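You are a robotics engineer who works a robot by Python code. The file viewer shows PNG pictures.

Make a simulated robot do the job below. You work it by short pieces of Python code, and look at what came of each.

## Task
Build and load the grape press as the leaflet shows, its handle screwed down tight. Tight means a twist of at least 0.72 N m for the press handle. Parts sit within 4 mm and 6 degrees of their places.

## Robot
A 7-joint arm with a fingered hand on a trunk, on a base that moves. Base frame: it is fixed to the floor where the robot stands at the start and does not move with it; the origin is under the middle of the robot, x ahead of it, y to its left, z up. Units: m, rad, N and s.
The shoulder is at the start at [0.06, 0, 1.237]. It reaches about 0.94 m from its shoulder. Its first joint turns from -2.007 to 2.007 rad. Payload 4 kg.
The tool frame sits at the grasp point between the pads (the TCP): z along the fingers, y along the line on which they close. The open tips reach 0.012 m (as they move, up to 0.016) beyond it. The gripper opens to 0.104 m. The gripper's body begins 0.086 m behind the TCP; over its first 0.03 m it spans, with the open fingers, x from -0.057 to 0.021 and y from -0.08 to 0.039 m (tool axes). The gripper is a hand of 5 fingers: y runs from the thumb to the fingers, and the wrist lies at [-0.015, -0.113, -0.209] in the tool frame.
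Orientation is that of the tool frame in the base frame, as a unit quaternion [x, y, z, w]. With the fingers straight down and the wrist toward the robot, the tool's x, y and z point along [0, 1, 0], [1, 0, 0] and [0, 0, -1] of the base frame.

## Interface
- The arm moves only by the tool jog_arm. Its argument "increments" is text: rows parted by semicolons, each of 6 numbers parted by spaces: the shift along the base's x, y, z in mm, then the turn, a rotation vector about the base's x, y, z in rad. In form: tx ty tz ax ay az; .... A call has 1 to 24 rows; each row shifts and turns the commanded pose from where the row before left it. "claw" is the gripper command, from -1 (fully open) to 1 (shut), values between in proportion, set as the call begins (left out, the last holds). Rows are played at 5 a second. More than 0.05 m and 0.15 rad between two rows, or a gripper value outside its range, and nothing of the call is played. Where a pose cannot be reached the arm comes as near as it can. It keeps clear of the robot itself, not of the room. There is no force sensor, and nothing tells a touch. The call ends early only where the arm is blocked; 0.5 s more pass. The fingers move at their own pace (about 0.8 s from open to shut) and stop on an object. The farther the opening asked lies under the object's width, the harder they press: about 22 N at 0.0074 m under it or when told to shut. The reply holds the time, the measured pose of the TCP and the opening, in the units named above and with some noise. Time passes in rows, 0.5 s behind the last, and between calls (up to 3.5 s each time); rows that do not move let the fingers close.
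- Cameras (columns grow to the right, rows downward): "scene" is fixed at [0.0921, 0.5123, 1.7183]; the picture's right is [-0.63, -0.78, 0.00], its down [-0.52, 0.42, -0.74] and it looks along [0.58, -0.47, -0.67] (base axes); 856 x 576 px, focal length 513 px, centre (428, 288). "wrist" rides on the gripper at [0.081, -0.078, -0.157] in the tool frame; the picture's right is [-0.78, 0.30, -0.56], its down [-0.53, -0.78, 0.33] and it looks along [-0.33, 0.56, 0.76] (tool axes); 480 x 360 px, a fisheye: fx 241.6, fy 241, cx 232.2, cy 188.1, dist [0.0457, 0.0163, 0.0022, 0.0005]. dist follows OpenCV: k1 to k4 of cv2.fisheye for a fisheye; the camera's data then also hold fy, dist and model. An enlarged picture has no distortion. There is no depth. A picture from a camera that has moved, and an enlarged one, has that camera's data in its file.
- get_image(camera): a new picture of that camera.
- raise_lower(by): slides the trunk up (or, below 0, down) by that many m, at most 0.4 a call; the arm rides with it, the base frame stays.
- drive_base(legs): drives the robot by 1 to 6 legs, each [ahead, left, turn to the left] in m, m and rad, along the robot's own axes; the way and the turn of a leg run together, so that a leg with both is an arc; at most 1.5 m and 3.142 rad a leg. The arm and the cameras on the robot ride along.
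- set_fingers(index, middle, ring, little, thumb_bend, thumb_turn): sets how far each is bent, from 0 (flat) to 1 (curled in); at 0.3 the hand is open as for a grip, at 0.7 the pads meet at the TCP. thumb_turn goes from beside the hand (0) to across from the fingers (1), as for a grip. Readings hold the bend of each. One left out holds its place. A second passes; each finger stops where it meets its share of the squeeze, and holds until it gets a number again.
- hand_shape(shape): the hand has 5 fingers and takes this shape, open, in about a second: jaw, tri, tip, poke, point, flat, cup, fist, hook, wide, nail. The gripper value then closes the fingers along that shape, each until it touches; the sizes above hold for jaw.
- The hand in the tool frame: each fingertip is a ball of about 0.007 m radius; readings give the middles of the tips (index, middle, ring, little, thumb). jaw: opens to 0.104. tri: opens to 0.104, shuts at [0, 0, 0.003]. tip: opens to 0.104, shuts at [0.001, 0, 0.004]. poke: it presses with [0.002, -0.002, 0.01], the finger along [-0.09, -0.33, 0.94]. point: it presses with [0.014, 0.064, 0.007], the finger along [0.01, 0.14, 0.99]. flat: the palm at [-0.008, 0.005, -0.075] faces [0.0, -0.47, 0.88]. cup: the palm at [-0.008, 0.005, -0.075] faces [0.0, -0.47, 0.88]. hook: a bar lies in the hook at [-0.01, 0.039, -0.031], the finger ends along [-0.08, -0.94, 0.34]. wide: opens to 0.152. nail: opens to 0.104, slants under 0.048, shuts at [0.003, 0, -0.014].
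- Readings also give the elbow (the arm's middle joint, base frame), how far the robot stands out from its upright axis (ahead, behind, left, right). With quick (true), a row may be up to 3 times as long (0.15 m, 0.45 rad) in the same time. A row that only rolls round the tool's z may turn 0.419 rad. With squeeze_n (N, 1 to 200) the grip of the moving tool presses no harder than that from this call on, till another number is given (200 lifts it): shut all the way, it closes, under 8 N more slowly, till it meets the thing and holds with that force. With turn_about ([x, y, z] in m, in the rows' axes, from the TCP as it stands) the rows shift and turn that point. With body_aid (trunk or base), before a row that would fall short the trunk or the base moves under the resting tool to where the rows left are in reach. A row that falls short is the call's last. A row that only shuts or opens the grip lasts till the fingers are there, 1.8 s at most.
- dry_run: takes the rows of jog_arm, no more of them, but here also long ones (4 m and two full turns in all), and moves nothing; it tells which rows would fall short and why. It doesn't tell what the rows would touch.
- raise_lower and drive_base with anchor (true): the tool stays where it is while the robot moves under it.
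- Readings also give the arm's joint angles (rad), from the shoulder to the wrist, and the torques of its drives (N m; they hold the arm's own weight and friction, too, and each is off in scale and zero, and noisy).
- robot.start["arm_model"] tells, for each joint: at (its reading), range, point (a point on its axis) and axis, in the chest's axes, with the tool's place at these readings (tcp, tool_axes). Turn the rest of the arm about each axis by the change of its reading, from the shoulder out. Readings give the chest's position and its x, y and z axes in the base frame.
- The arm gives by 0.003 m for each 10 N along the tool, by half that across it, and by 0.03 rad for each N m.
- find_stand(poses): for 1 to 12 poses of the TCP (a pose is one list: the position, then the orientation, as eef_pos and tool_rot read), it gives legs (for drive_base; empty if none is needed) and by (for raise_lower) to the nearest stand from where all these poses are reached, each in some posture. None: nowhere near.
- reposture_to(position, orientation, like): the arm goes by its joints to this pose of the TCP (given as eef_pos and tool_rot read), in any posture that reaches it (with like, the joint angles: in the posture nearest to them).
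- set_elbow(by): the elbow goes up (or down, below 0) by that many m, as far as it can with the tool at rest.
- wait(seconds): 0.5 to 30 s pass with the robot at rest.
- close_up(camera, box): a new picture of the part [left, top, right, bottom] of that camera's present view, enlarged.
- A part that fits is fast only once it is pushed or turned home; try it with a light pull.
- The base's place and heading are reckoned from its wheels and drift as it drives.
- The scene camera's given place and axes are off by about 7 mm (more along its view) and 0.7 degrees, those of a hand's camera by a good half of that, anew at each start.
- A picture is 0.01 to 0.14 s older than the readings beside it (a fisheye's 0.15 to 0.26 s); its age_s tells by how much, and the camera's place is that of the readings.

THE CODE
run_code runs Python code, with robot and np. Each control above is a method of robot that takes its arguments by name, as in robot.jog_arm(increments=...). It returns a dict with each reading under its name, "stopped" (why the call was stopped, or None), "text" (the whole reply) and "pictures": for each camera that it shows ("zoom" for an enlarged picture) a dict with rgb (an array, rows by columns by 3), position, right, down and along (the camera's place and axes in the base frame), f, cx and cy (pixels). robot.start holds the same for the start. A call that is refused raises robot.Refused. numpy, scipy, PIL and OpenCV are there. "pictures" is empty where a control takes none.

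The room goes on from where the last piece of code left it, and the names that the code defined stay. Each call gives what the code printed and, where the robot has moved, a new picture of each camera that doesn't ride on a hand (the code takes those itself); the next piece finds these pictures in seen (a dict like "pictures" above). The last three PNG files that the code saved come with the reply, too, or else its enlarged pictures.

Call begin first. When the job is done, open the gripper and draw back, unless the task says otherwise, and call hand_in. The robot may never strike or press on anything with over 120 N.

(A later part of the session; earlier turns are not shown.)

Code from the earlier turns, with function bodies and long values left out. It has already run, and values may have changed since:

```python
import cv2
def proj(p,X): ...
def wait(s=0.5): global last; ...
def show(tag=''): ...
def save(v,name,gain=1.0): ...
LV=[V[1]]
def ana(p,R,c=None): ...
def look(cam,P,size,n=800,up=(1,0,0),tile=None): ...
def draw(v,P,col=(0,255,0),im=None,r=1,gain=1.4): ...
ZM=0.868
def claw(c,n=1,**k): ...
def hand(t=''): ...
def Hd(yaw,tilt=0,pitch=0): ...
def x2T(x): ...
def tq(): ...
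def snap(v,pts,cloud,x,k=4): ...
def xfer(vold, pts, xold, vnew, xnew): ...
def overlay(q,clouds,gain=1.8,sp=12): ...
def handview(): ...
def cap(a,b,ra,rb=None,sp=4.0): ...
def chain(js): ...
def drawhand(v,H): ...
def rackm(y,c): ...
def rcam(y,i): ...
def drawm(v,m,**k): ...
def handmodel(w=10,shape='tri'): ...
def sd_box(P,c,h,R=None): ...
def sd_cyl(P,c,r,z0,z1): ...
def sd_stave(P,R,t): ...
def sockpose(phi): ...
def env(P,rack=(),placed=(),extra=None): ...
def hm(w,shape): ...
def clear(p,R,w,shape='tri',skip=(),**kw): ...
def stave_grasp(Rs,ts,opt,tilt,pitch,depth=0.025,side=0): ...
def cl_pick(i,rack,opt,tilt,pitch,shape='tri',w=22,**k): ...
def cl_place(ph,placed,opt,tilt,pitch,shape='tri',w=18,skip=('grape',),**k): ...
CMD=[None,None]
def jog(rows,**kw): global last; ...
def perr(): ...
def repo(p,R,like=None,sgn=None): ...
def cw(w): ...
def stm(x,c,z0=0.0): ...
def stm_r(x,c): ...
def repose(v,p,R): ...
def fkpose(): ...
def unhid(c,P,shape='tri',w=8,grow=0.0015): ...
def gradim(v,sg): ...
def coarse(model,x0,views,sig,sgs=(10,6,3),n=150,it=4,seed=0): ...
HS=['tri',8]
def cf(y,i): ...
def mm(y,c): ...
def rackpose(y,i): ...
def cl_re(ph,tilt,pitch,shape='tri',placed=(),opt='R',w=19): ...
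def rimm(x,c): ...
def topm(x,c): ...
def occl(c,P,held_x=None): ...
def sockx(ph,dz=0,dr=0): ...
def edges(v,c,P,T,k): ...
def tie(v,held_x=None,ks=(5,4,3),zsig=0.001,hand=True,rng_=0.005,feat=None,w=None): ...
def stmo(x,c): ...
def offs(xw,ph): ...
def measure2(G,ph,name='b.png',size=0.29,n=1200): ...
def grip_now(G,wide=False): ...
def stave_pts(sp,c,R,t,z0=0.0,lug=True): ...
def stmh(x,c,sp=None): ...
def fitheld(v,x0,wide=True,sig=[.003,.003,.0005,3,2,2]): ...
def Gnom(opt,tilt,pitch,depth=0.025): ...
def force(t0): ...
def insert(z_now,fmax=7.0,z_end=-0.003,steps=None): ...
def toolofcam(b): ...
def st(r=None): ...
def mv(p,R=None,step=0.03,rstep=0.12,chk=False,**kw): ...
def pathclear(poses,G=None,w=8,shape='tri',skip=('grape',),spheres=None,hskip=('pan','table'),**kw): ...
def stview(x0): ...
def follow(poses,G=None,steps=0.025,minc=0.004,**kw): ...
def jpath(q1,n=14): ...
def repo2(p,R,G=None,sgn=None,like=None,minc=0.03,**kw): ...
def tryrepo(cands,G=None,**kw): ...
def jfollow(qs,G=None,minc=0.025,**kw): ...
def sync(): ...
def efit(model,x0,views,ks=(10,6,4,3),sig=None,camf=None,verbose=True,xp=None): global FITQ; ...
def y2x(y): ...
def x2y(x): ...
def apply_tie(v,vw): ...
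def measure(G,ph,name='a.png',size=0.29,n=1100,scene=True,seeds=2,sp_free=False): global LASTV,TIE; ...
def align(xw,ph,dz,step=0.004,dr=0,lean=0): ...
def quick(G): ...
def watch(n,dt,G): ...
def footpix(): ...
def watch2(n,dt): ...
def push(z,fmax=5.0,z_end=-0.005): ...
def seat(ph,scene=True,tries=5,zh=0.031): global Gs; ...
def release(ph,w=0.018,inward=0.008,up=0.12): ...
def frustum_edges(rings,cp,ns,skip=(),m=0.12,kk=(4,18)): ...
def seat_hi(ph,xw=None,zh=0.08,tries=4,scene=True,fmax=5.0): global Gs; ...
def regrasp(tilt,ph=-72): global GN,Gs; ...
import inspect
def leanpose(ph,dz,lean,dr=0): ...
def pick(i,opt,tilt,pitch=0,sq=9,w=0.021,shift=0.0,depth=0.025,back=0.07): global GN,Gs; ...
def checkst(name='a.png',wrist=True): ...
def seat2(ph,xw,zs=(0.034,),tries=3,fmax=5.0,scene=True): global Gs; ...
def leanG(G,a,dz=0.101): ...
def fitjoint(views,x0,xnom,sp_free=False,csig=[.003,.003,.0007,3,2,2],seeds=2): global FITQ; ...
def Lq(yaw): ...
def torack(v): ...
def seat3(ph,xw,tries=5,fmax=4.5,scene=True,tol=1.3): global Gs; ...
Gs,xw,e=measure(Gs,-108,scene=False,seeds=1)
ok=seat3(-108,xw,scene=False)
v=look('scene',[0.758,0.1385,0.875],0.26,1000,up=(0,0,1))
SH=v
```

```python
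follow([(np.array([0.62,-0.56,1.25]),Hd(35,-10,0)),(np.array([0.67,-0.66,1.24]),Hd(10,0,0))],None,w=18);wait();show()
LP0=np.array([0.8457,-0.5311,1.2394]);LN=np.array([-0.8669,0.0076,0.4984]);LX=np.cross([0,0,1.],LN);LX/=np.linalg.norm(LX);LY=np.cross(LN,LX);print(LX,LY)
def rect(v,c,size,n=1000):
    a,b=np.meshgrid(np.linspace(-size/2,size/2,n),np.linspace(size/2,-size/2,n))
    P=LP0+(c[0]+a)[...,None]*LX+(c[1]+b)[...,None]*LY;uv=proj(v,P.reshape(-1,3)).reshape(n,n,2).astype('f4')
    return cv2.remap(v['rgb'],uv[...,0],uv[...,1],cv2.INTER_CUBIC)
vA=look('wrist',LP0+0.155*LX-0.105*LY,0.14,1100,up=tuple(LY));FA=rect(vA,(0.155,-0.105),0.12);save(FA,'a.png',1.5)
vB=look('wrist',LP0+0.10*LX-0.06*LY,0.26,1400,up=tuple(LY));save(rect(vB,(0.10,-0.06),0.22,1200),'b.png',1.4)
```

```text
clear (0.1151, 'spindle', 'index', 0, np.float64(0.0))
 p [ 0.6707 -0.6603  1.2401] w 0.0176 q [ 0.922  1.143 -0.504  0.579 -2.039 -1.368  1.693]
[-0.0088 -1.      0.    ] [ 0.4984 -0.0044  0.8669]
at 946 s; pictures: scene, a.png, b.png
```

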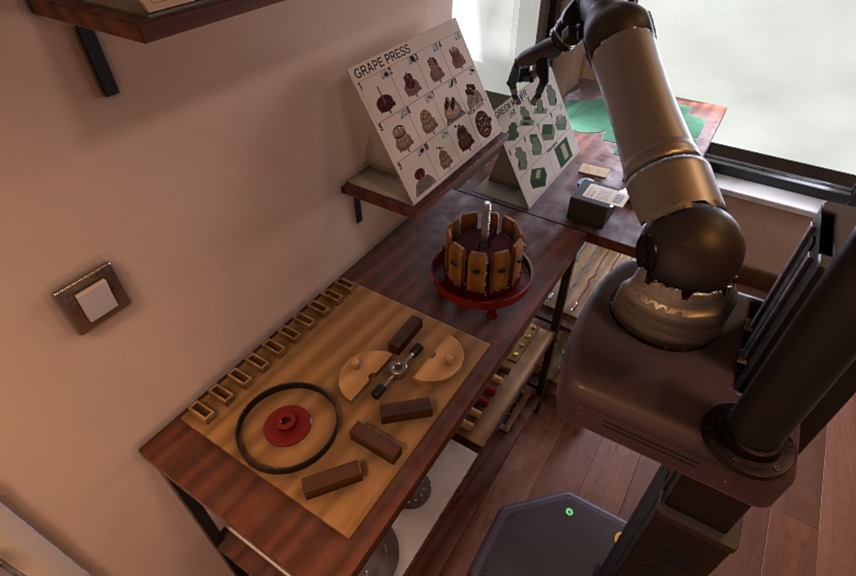

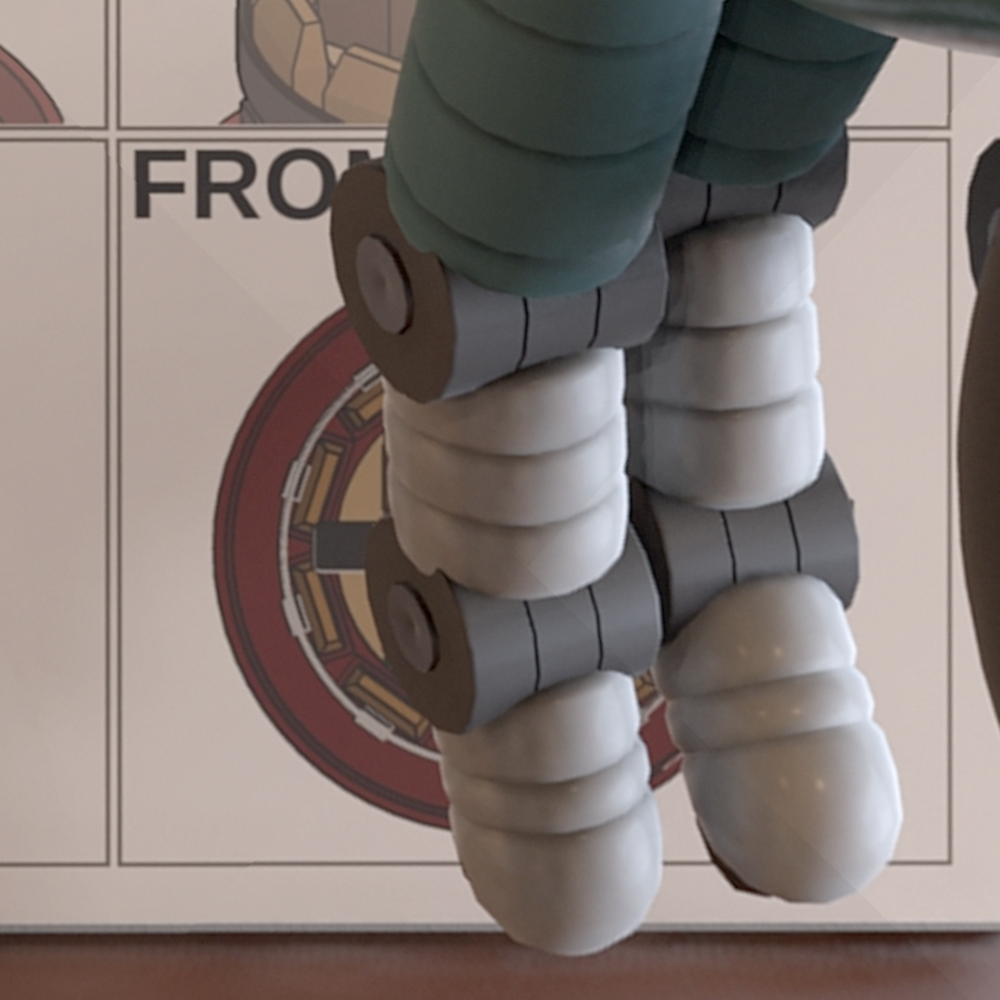

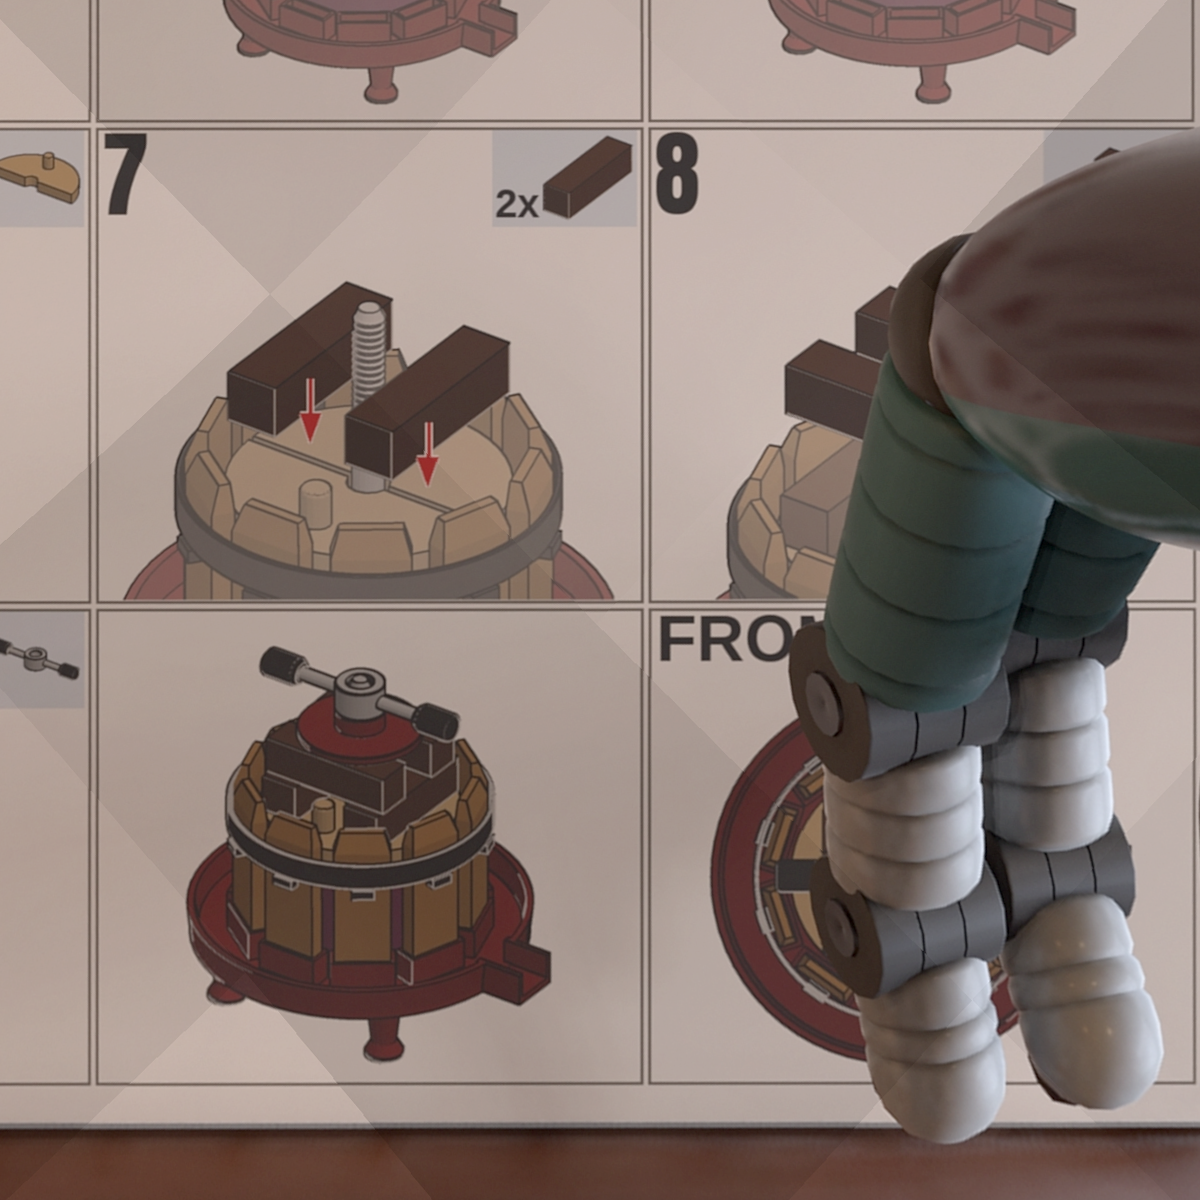

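```python
follow([(np.array([0.65,-0.70,1.23]),Hd(-22,0,0))],None,w=18);wait();show()
vA=look('wrist',LP0+0.155*LX-0.105*LY,0.14,1100,up=tuple(LY));FA=rect(vA,(0.155,-0.105),0.10,1200);save(FA,'a.png',1.5)
vB=look('wrist',LP0+0.10*LX-0.06*LY,0.26,1400,up=tuple(LY));save(rect(vB,(0.10,-0.06),0.22,1200),'b.png',1.4)
```

```text
clear (0.1202, 'leaflet', 'middle', 0, np.float64(0.0))
 p [ 0.6502 -0.6997  1.2304] w 0.0176 q [ 0.836  1.045 -0.599  0.852 -2.025 -1.002  2.014]
at 948 s; pictures: scene, a.png, b.png
```

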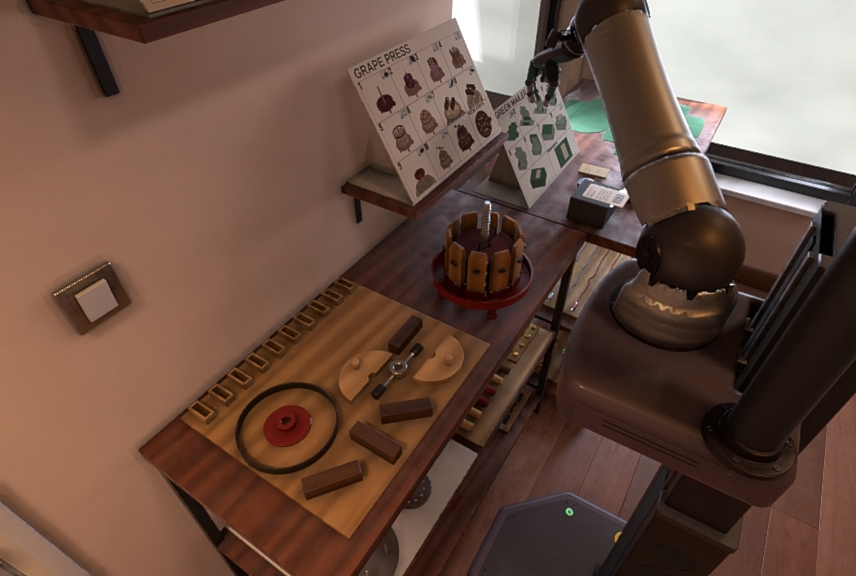

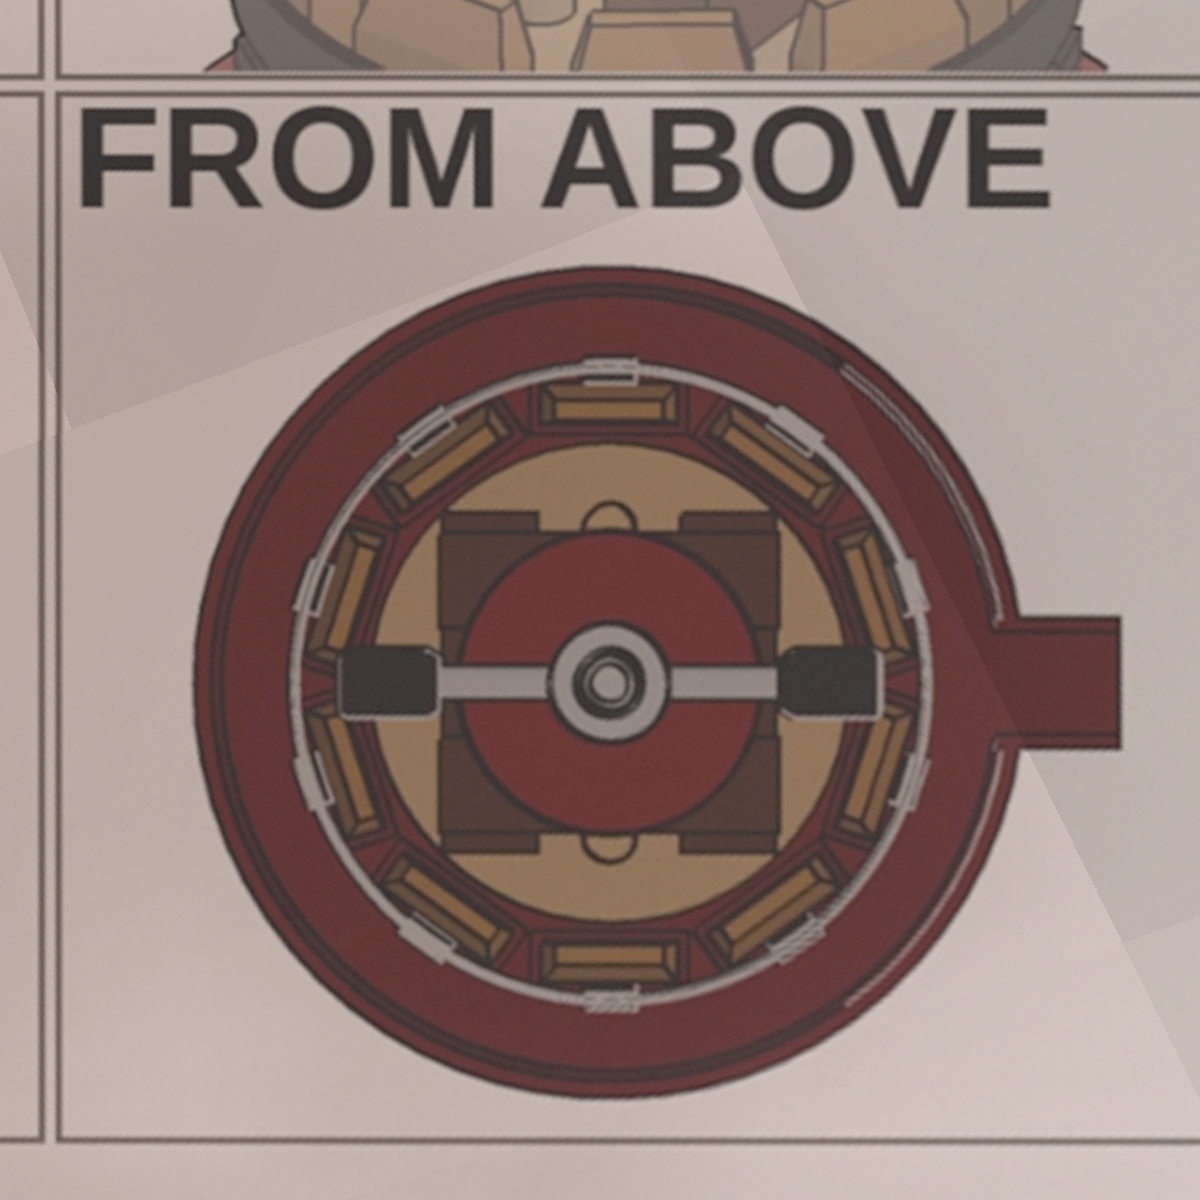

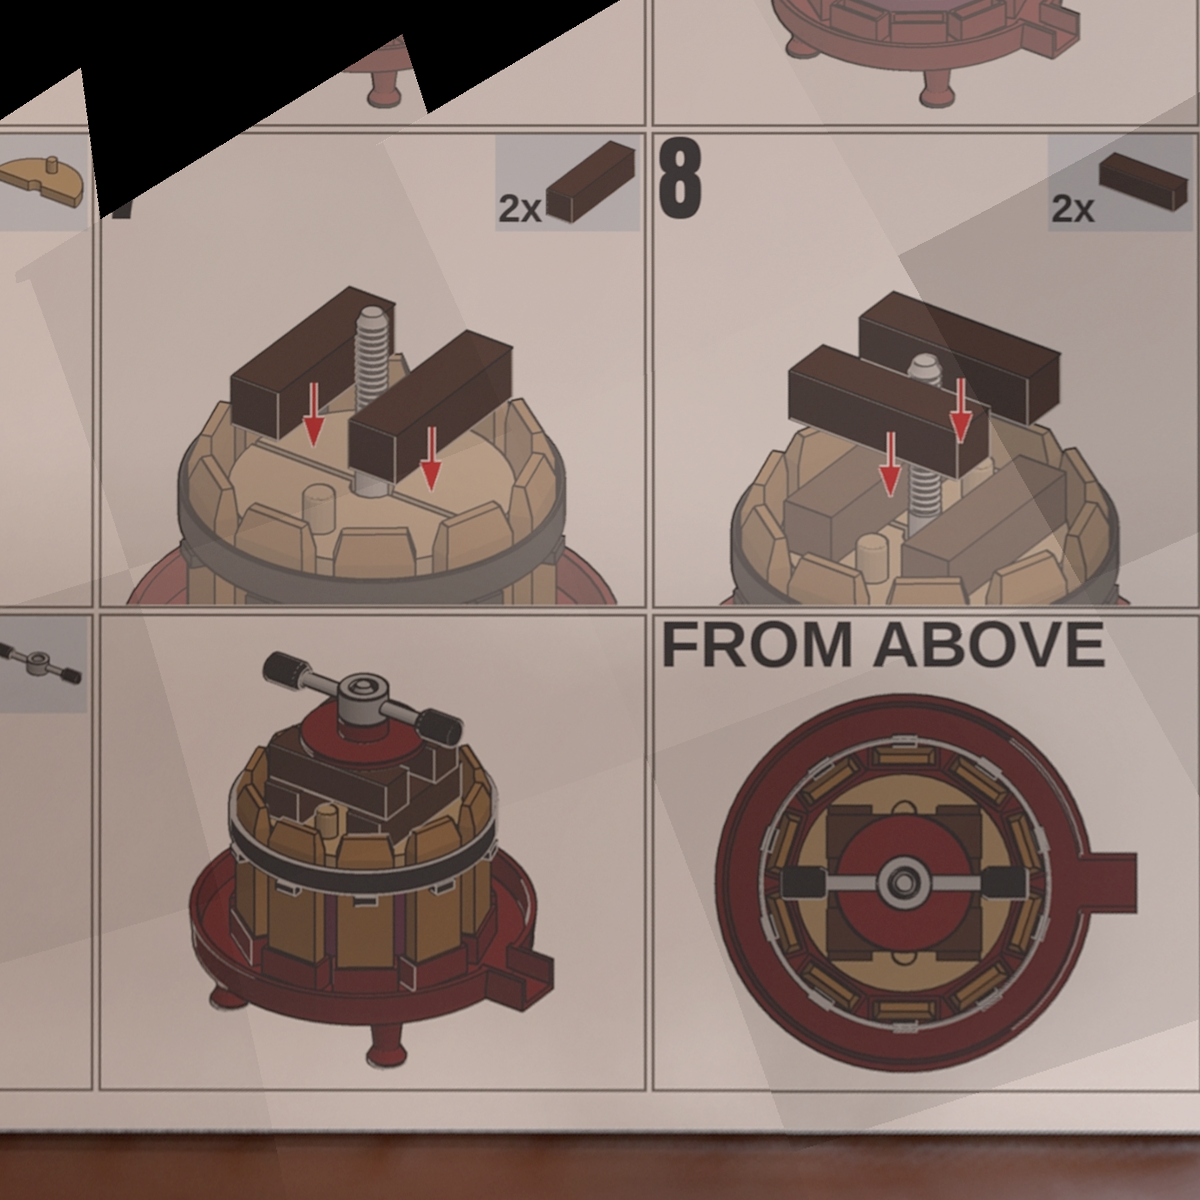

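```python
follow([(np.array([0.62,-0.52,1.24]),Hd(20,0,0)),(np.array([0.64,-0.2,1.22]),Hd(50,0,0))],None,w=18);show()
p=np.array([0.758,0.2,1.0]);print([o[2] for o in ana(p,Hd(90,0,10)) if o[0]==0])
repo2(p+[0,0,0.03],Hd(90,0,10),None,sgn=-1,w=18);wait()
def ringm(R,t,ri,ro,h,c,n=72):
    """edges of a ring, axis R[:,2], bottom centre t"""
    a=np.arange(n)*2*np.pi/n;N=np.c_[np.cos(a),np.sin(a),0*a];Tg=np.c_[-np.sin(a),np.cos(a),0*a];o=R.T@(c['position']-t)
    P=[];W=[]
    for r,z,kind in((ri,h,'t'),(ro,h,'t'),(ro,0,'o'),(ri,0,'i')):
        if r is None:continue
        Q=N*r+[0,0,z];D=o-Q;D/=np.linalg.norm(D,axis=1)[:,None];f=(D*N).sum(1)
        P.append(Q);W.append(np.ones(n) if kind=='t' else (f>0.15 if kind=='o' else f<-0.15)*1.)
    return np.vstack(P)@R.T+t,np.vstack([Tg]*len(P))@R.T,np.concatenate(W)
vh=look('wrist',[0.758,0.1385,0.875],0.27,1100)
def hm0(x,c):
    P,T,w=ringm(np.eye(3),np.array([x[0],x[1],x[5]]),x[2],x[3],x[4],c)
    if c['cam']=='wrist':
        if c.get('uh') is None:c['uh']=unhid(c,P,'tri',18,grow=0.003)
        w=w*c['uh']
    return P,T,w
x=np.array([0.758,0.1385,0.092,0.095,0.016,ZM])
save(np.hstack([cv2.resize(drawm(q,hm0(x,q)),(800,800),interpolation=cv2.INTER_AREA) for q in(vh,SH)]),'a.png')
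```

```text
clear (0.109, 'spindle', 'middle', 1, np.float64(0.39))
 p [ 0.6413 -0.2003  1.2209] w 0.0176 q [ 0.276  0.384 -0.244  1.922 -2.192 -0.946  1.161]
[array([-0.4127,  1.2263,  0.    ,  1.054 ,  0.6406,  0.7624, -1.5959]), array([-0.4127,  1.2263,  0.    ,  1.054 , -2.501 , -0.7624,  1.5457])]
repo clear (0.1078, 'hishelf', 'flange', 3, np.float64(1.0)) [-0.557   1.1826 -0.2808  1.0807 -2.2111 -0.8855  1.4467]
repo p [0.7585 0.1988 1.0311] w 0.0176 q [-0.572  1.178 -0.312  1.096 -2.175 -0.895  1.429]
at 957 s; pictures: scene, a.png
```

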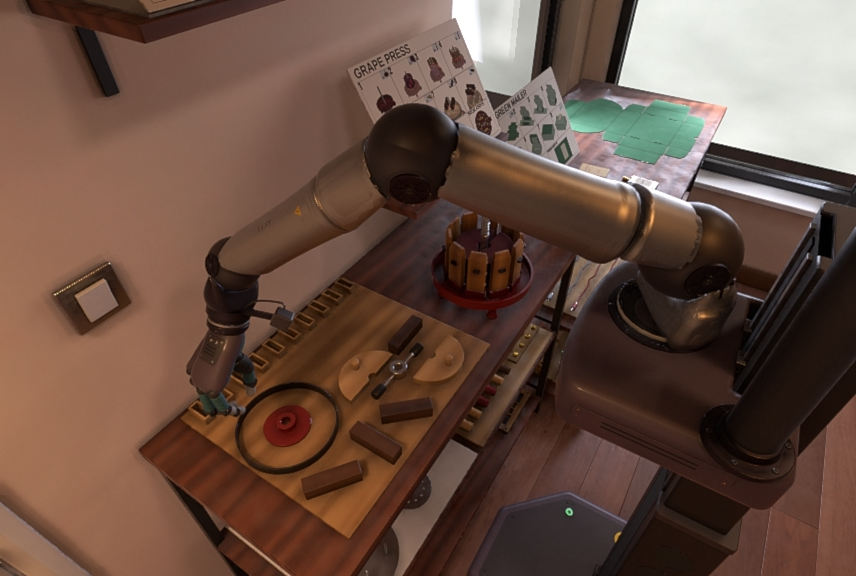

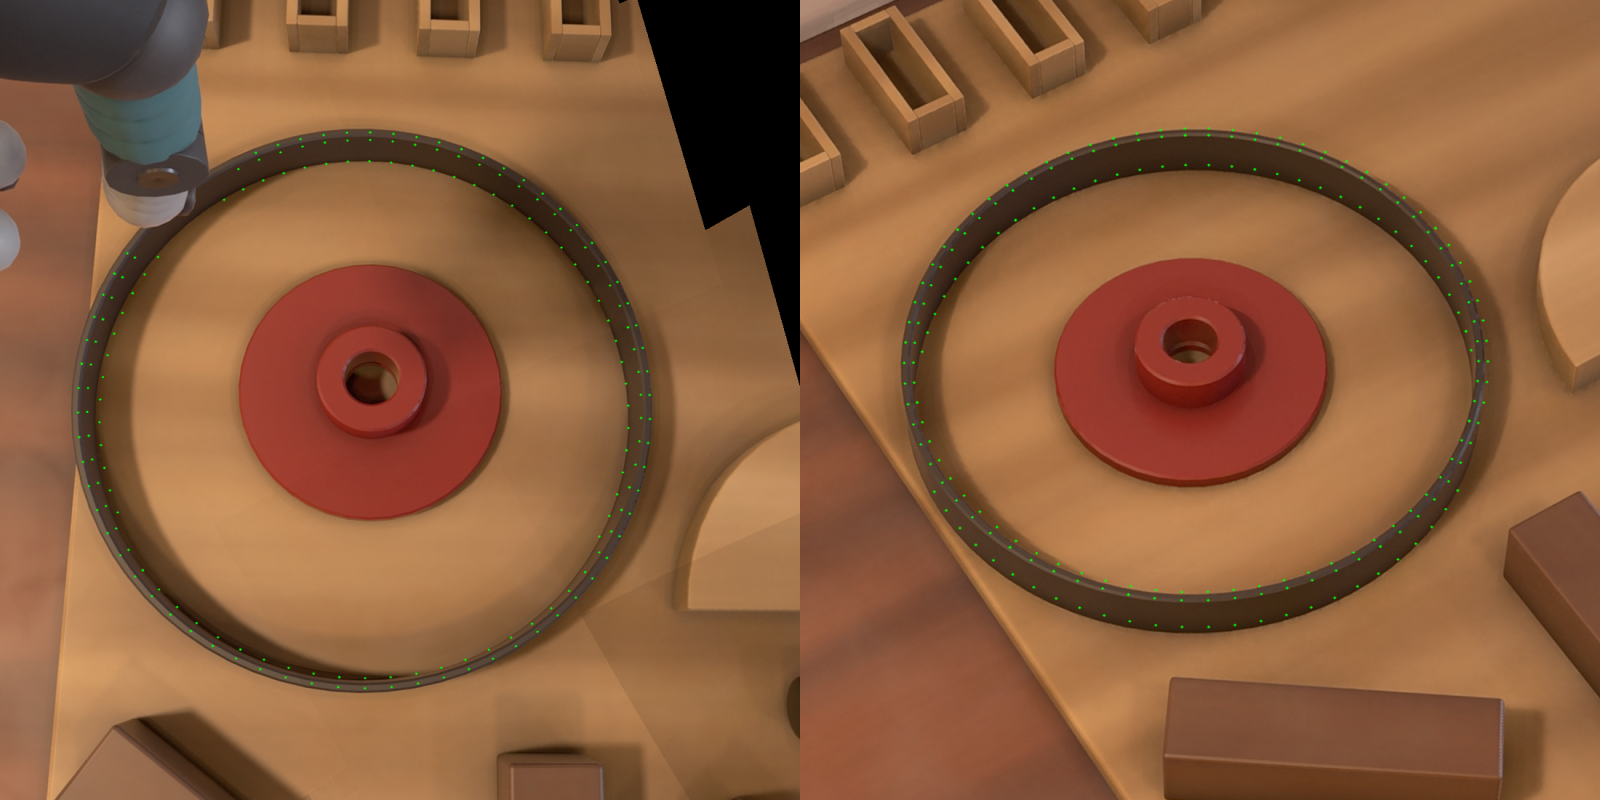

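```python
def ringm(R,t,ri,ro,h,c,n=72,sil=True):
    a=np.arange(n)*2*np.pi/n;N=np.c_[np.cos(a),np.sin(a),0*a];Tg=np.c_[-np.sin(a),np.cos(a),0*a];o=R.T@(c['position']-t)
    P=[];W=[]
    for r,z,kind in((ri,h,'ti'),(ro,h,'to'),(ro,0,'o'),(ri,0,'i')):
        if r is None:continue
        Q=N*r+[0,0,z];D=o-Q;D/=np.linalg.norm(D,axis=1)[:,None];f=(D*N).sum(1)
        w={'ti':f>0.0,'to':f<0.0,'o':f>0.03,'i':f<-0.03}[kind]*1.
        if not sil and kind[0]=='t':w=np.ones(n)
        P.append(Q);W.append(w)
    return np.vstack(P)@R.T+t,np.vstack([Tg]*len(P))@R.T,np.concatenate(W)
views=[vh,SH];vh['uh']=None
def cf2(y,i):
    if i==0:return views[0]
    c=dict(views[i]);c['position']=c['position']+y[6]*c['right']+y[7]*c['down'];return c
xh=efit(hm0,np.r_[x,0,0],views,ks=(10,6,4,3),camf=cf2,sig=[.01,.01,.01,.01,.01,.001,.002,.002]);print(xh)
def plm(x,c):
    a=ringm(np.eye(3),np.array([x[0],x[1],xh[5]]),None,x[2],x[3],c,48,sil=False);b=ringm(np.eye(3),np.array([x[0],x[1],xh[5]+x[3]]),x[4],x[5],x[6],c,32,sil=False)
    b[2][96:]=0
    return [np.concatenate([i,j]) for i,j in zip(a,b)]
vs=[cf2(xh,0),cf2(xh,1)]
xp_=efit(plm,[0.758,0.1375,0.044,0.006,0.009,0.018,0.015],vs,ks=(10,6,4,3));print(xp_)
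save(np.hstack([cv2.resize(draw(q,np.vstack([(lambda m:m[0][m[2]>0])(mm_) for mm_ in(hm0(xh,q),plm(xp_,q))]),r=2),(800,800),interpolation=cv2.INTER_AREA) for q in vs]),'a.png')
```

```text
fit med px, inl, n 0.2 0.97 276
[ 0.7565  0.1393  0.0916  0.0946  0.0182  0.8719  0.0011 -0.0027]
fit med px, inl, n 0.25 0.88 286
[0.7612 0.1372 0.045  0.0041 0.0089 0.0179 0.0139]
at 957 s; pictures: a.png
```

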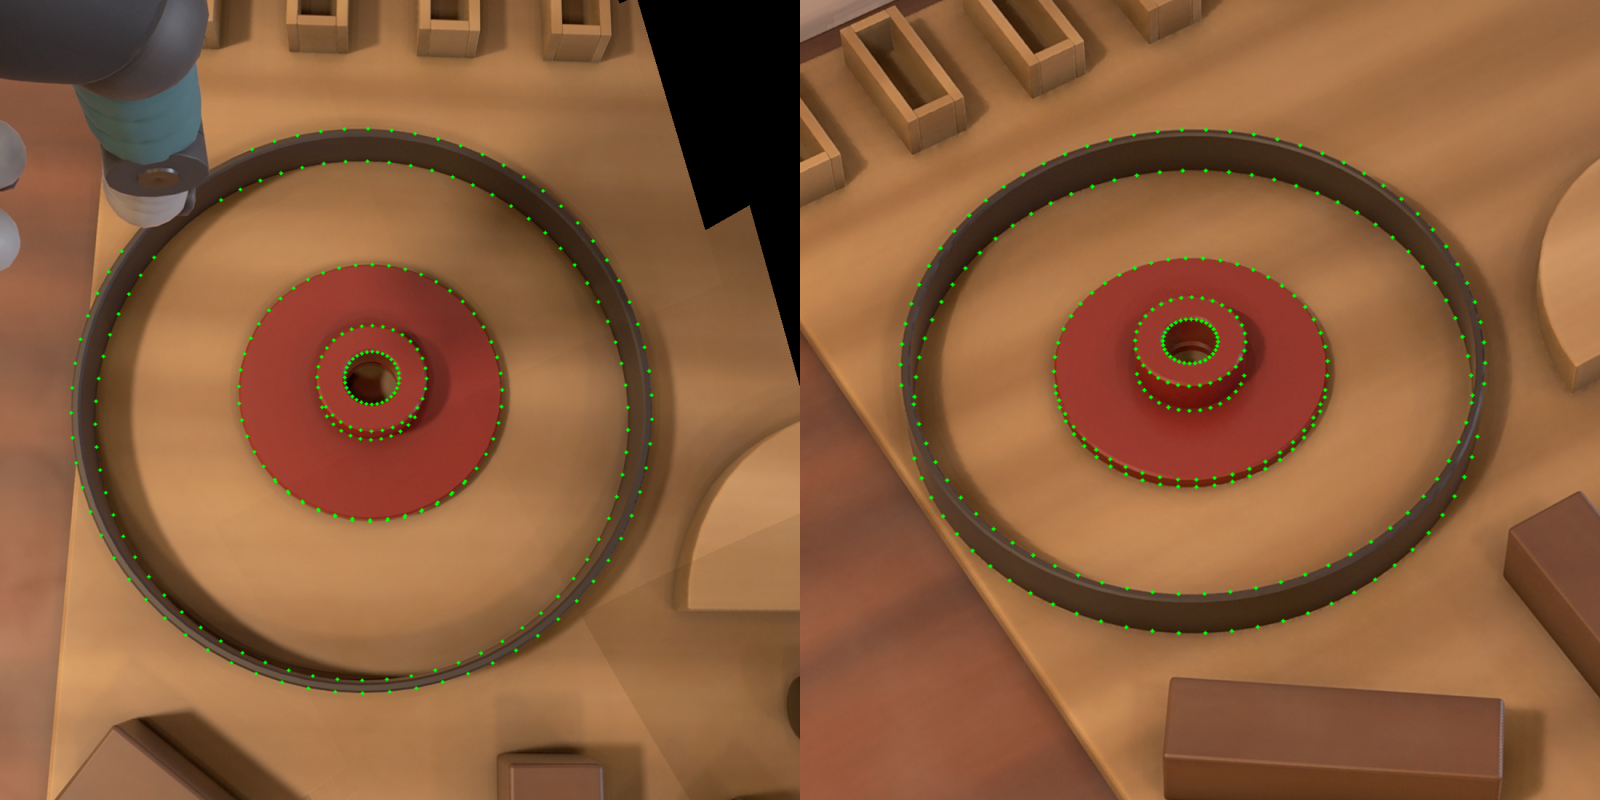

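```python
HR=(0.092,0.095,0.018)
def hoopm(x,c,w=None,occ=True):
    R,t=x2T(x);P,T,ww=ringm(R,t,*HR,c,120)
    if c.get('uh') is None:
        c['uh']=unhid(c,P,HS[0],HS[1] if w is None else w,grow=0.004)*1.
        uv=proj(c,P);n=c['rgb'].shape[0];val=cv2.erode((c['rgb'].max(2)>0).astype('u1'),np.ones((21,21),'u1'),borderValue=0)
        c['uh']=c['uh']*val[np.clip(uv[:,1].astype(int),0,n-1),np.clip(uv[:,0].astype(int),0,n-1)]
    return P,T,ww*c['uh']
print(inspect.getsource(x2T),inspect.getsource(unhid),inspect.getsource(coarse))
claw(cw(0.018),2)
Rh=Hd(90,0,10);pg=np.array([xh[0],xh[1]+0.0935,0.882])
follow([(pg+[0,0,0.035],Rh)],None,w=18,steps=0.02);wait();show()
v=look('wrist',[xh[0],xh[1]+0.02,0.875],0.26,1100,up=(1,0,0))
x0=np.array([xh[0],xh[1],0.869,0,0,0]);xa=efit(lambda x,c:hoopm(x,c,18),x0,[v],ks=(12,8,5,3),sig=[.005,.005,.005,.3,.3,.01]);print(xa,perr())
save(drawm(v,hoopm(xa,v)),'a.png')
```

```text
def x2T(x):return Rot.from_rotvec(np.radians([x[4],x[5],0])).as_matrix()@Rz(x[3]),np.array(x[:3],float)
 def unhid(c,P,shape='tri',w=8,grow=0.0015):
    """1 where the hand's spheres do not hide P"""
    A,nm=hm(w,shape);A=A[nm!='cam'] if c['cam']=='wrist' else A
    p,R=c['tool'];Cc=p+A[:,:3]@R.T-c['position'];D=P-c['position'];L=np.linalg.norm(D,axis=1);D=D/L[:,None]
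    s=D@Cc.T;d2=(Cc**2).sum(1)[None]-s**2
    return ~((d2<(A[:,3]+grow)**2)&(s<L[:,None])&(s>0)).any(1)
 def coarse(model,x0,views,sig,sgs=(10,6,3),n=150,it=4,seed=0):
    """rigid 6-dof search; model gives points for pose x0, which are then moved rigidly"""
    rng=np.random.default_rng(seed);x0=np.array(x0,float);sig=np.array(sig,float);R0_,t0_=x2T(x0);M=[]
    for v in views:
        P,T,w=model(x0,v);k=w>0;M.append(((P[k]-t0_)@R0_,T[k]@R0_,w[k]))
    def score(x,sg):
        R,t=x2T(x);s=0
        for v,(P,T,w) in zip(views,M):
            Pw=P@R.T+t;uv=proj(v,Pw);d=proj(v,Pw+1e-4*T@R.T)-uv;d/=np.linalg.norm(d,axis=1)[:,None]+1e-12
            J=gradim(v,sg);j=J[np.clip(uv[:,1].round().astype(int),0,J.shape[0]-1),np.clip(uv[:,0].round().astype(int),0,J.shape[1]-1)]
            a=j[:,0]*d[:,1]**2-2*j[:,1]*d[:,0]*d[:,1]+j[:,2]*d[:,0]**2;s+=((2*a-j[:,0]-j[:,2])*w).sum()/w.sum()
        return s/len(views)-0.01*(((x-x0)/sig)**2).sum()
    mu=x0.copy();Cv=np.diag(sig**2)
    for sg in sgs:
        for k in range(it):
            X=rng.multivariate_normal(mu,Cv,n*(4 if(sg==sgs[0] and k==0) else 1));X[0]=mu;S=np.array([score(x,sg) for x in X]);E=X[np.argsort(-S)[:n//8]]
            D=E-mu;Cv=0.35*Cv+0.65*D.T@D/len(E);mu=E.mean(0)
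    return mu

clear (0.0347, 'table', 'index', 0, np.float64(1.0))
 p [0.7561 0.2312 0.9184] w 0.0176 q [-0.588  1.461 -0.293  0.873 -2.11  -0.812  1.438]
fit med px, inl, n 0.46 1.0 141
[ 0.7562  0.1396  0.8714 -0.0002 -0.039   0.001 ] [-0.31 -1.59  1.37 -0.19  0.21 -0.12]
at 960 s; pictures: scene, a.png
```

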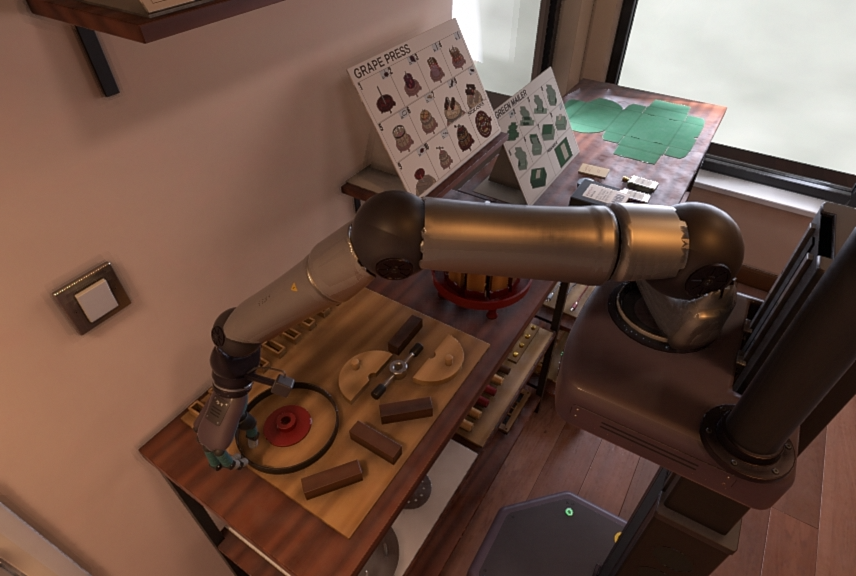

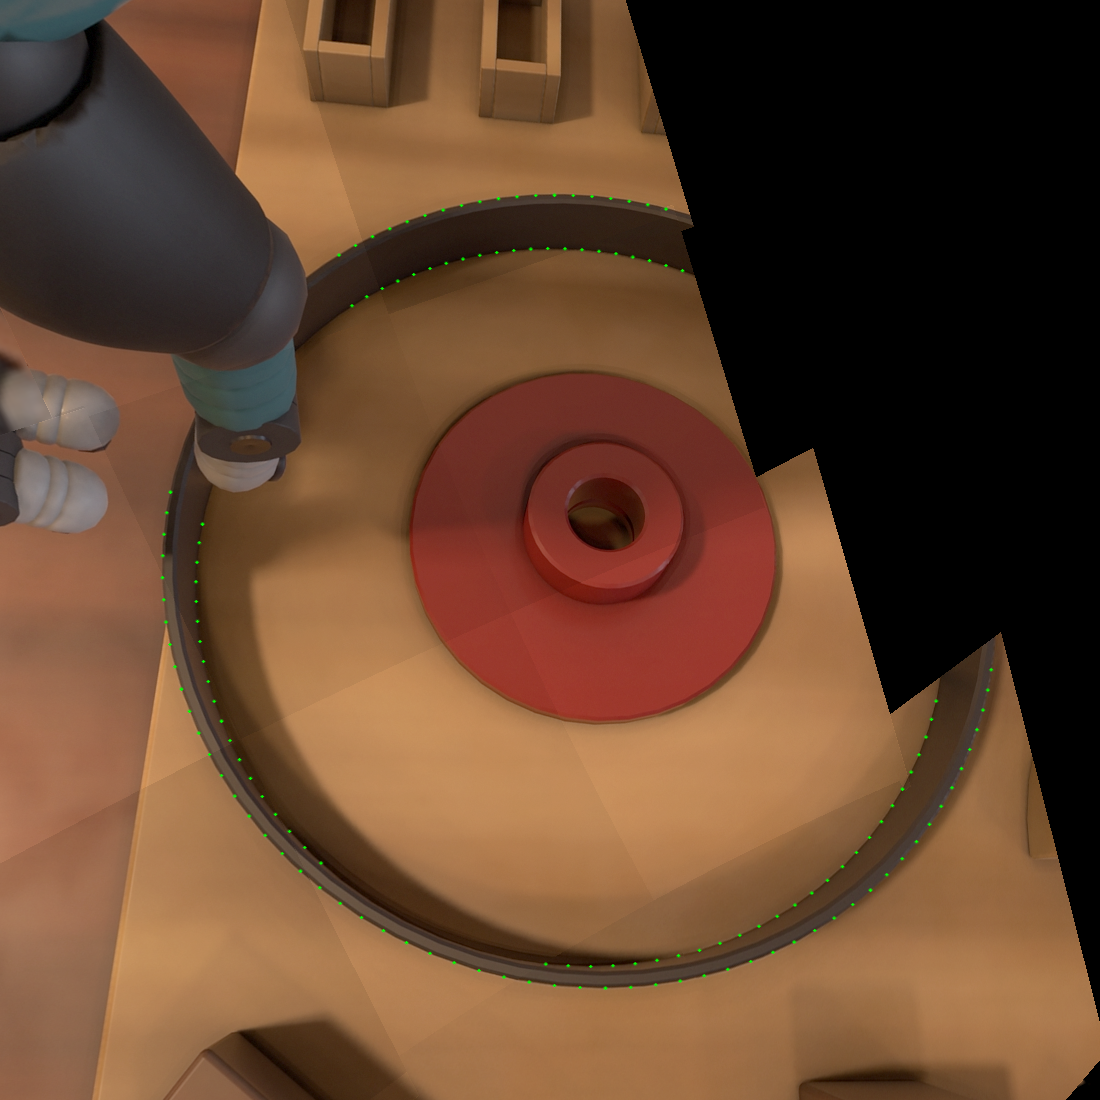

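```python
pg=np.array([xa[0],xa[1]+0.0935+0.001,xa[2]+0.0128])
t0=tq();mv(pg+[0,0,0.008],step=0.008);print(force(t0).round(1),perr());mv(pg,step=0.003);print(force(t0).round(1),perr())
claw(1,4,squeeze_n=20);wait();hand();print(force(t0).round(1))
def side(P,size=0.12,n=700):return look('scene',P,size,n,up=(0,0,1))
s1=side(pg+[0,-0.01,0.01],0.08)
t1=tq();mv(CMD[0]+[0,0,0.012],step=0.003);wait();hand();print(force(t1).round(1),perr())
s2=side([xa[0],xa[1],0.885],0.25)
save(np.hstack([s1['rgb'],s2['rgb']]),'a.png',1.3)
```

```text
[ 0.3  0.4 -0.3] [-0.61 -0.39  0.87 -0.09  0.27 -0.18]
[-0.1 -0.3  0.4] [-1.11 -1.47  0.36 -0.28  0.23 -0.16]
 w 0.0 bend [0.7, 0.7, 1.0, 1.0, 0.7, 1.0] tips [[7, 6, 4], [-7, 6, 3], [-24, -6, -64], [-36, -6, -70], [0, -6, 3]]
[-0.1 -0.1 -1.1]
 w 0.0 bend [0.7, 0.7, 1.0, 1.0, 0.7, 1.0] tips [[7, 6, 4], [-6, 6, 3], [-24, -4, -65], [-37, -5, -71], [0, -6, 3]]
[ 0.1  0.2 -1.4] [-0.99 -0.93  1.32  0.01  0.22 -0.24]
at 967 s; pictures: scene, a.png
```

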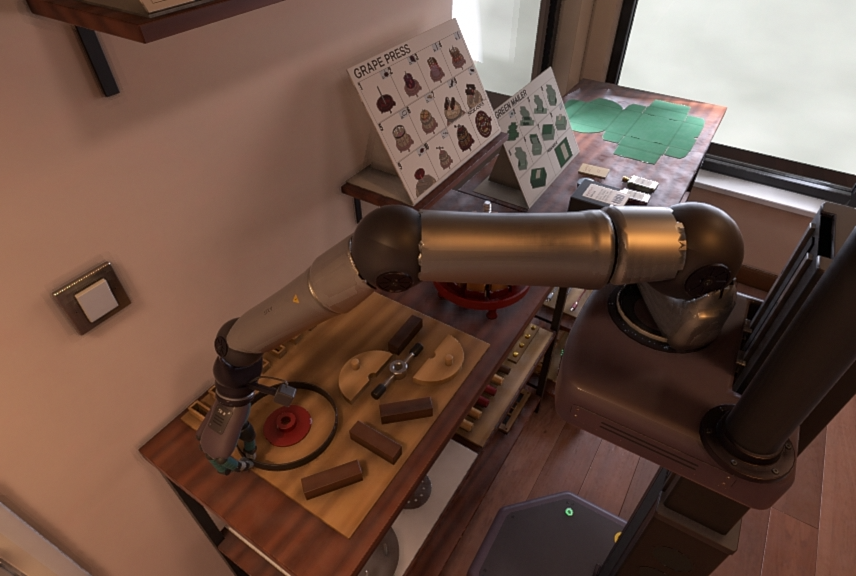

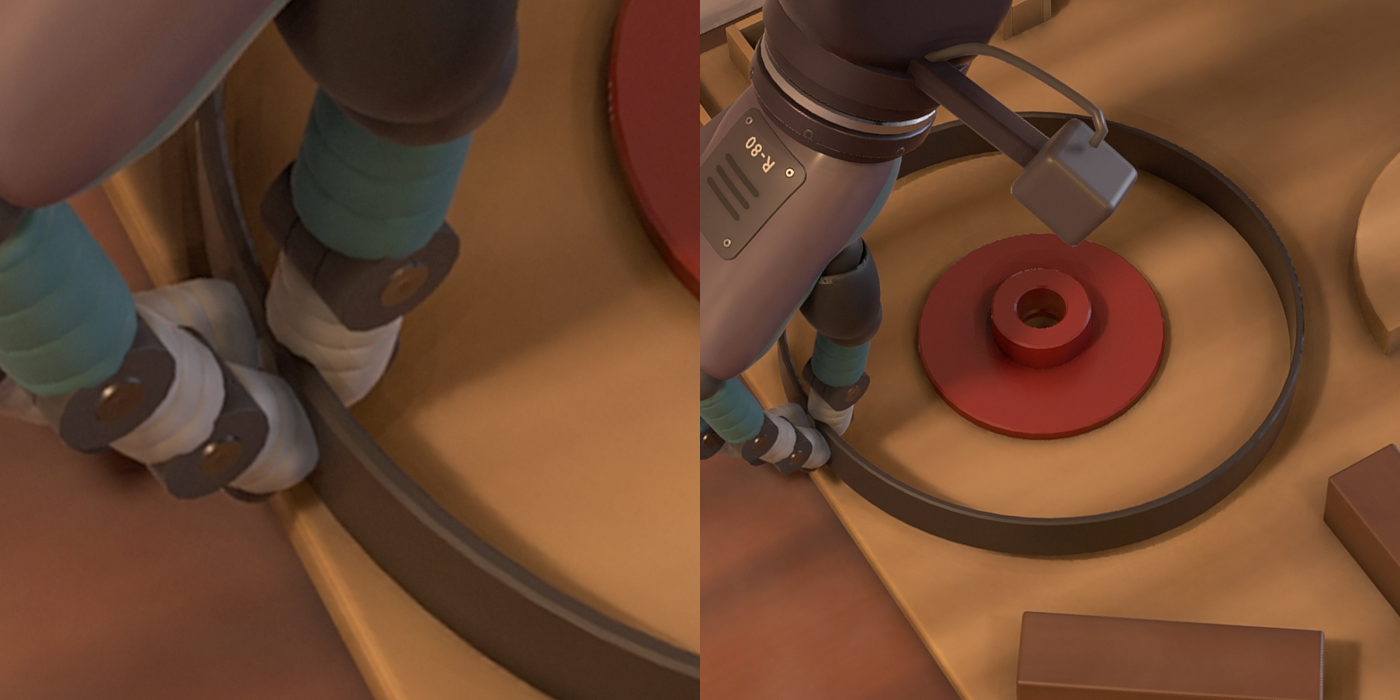

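```python
HS[1]=2
def fithoop(x0,name='a.png',ks=(12,8,5,3),co=True,size=0.28,tie_=False,scene=False,sig=[.004,.004,.005,.01,4,4]):
    R0_,t0_=x2T(x0);v=look('wrist',t0_+[0,0.0,0.005],size,1100,up=(1,0,0))
    if tie_:tie(v,None)
    x=coarse(hoopm,x0,[v],sig,sgs=(10,6,3)) if co else x0
    v['uh']=None;x=efit(hoopm,x,[v],ks=ks[2:] if co else ks,sig=[.01,.01,.01,.01,10,10],verbose=False)
    p,R=v['tool'];Ro,t=x2T(x);G=(R.T@Ro,R.T@(t-p))
    g=Ro.T@(p+R@[0,0,0.003]-t)
    print('hoop',x.round(4),FITQ,'pinch r,z',round(np.hypot(*g[:2])*1000,1),round(g[2]*1000,1))
    save(drawm(v,hoopm(x,v)),name);return G,x,v
Gh,xw,v=fithoop(np.r_[xa[:2],xa[2]+0.007,0,3,0])
```

```text
hoop [0.7566 0.1402 0.8778 0.002  3.9129 0.3734] (0.26, 1.0, 126) pinch r,z 93.3 10.4
at 967 s; pictures: a.png
```

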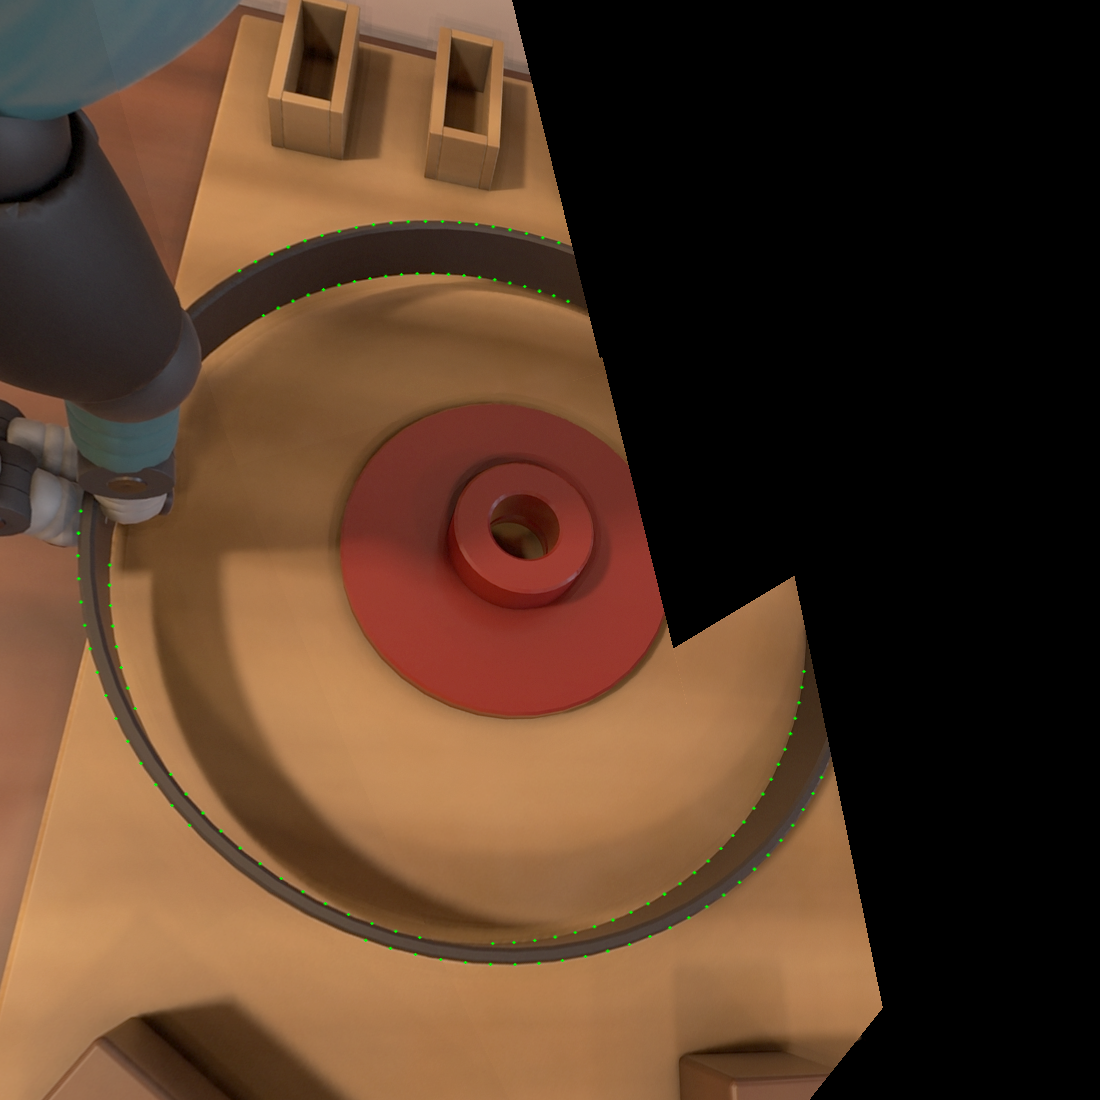

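```python
for k in range(2):
    t1=tq();mv(CMD[0]+[0,0,0.012],step=0.004);wait();hand();print(force(t1).round(1),force(t0).round(1))
    x0=xw.copy();x0[2]+=0.008;x0[4]+=2.5
    Gh,xw,v=fithoop(x0);print('far side z',xw[2]-0.0935*np.sin(np.radians(xw[4])))
s1=side(st()[0]+[0,-0.01,0.01],0.08);save(s1,'b.png',1.3)
```

```text
w 0.0 bend [0.7, 0.7, 1.0, 1.0, 0.7, 1.0] tips [[10, 4, 4], [-7, 7, 3], [-24, -4, -65], [-37, -5, -71], [2, -7, 3]]
[-0.3  0.3 -0.3] [-0.3  0.4 -2.7]
hoop [0.76   0.1418 0.8845 0.002  7.2407 0.9408] (0.23, 0.99, 138) pinch r,z 93.5 10.5
far side z 0.8727445417700654
 w 0.0 bend [0.69, 0.71, 1.0, 1.0, 0.7, 1.0] tips [[11, 6, 4], [-10, 6, 4], [-24, -4, -65], [-37, -5, -71], [1, -6, 3]]
[ 0.4  0.2 -0.4] [ 0.   0.5 -3.1]
hoop [ 0.7481  0.1441  0.8898  0.0026 11.0588  1.1214] (0.27, 0.99, 153) pinch r,z 93.1 11.1
far side z 0.8718179432929196
at 970 s; pictures: scene, a.png, b.png
```

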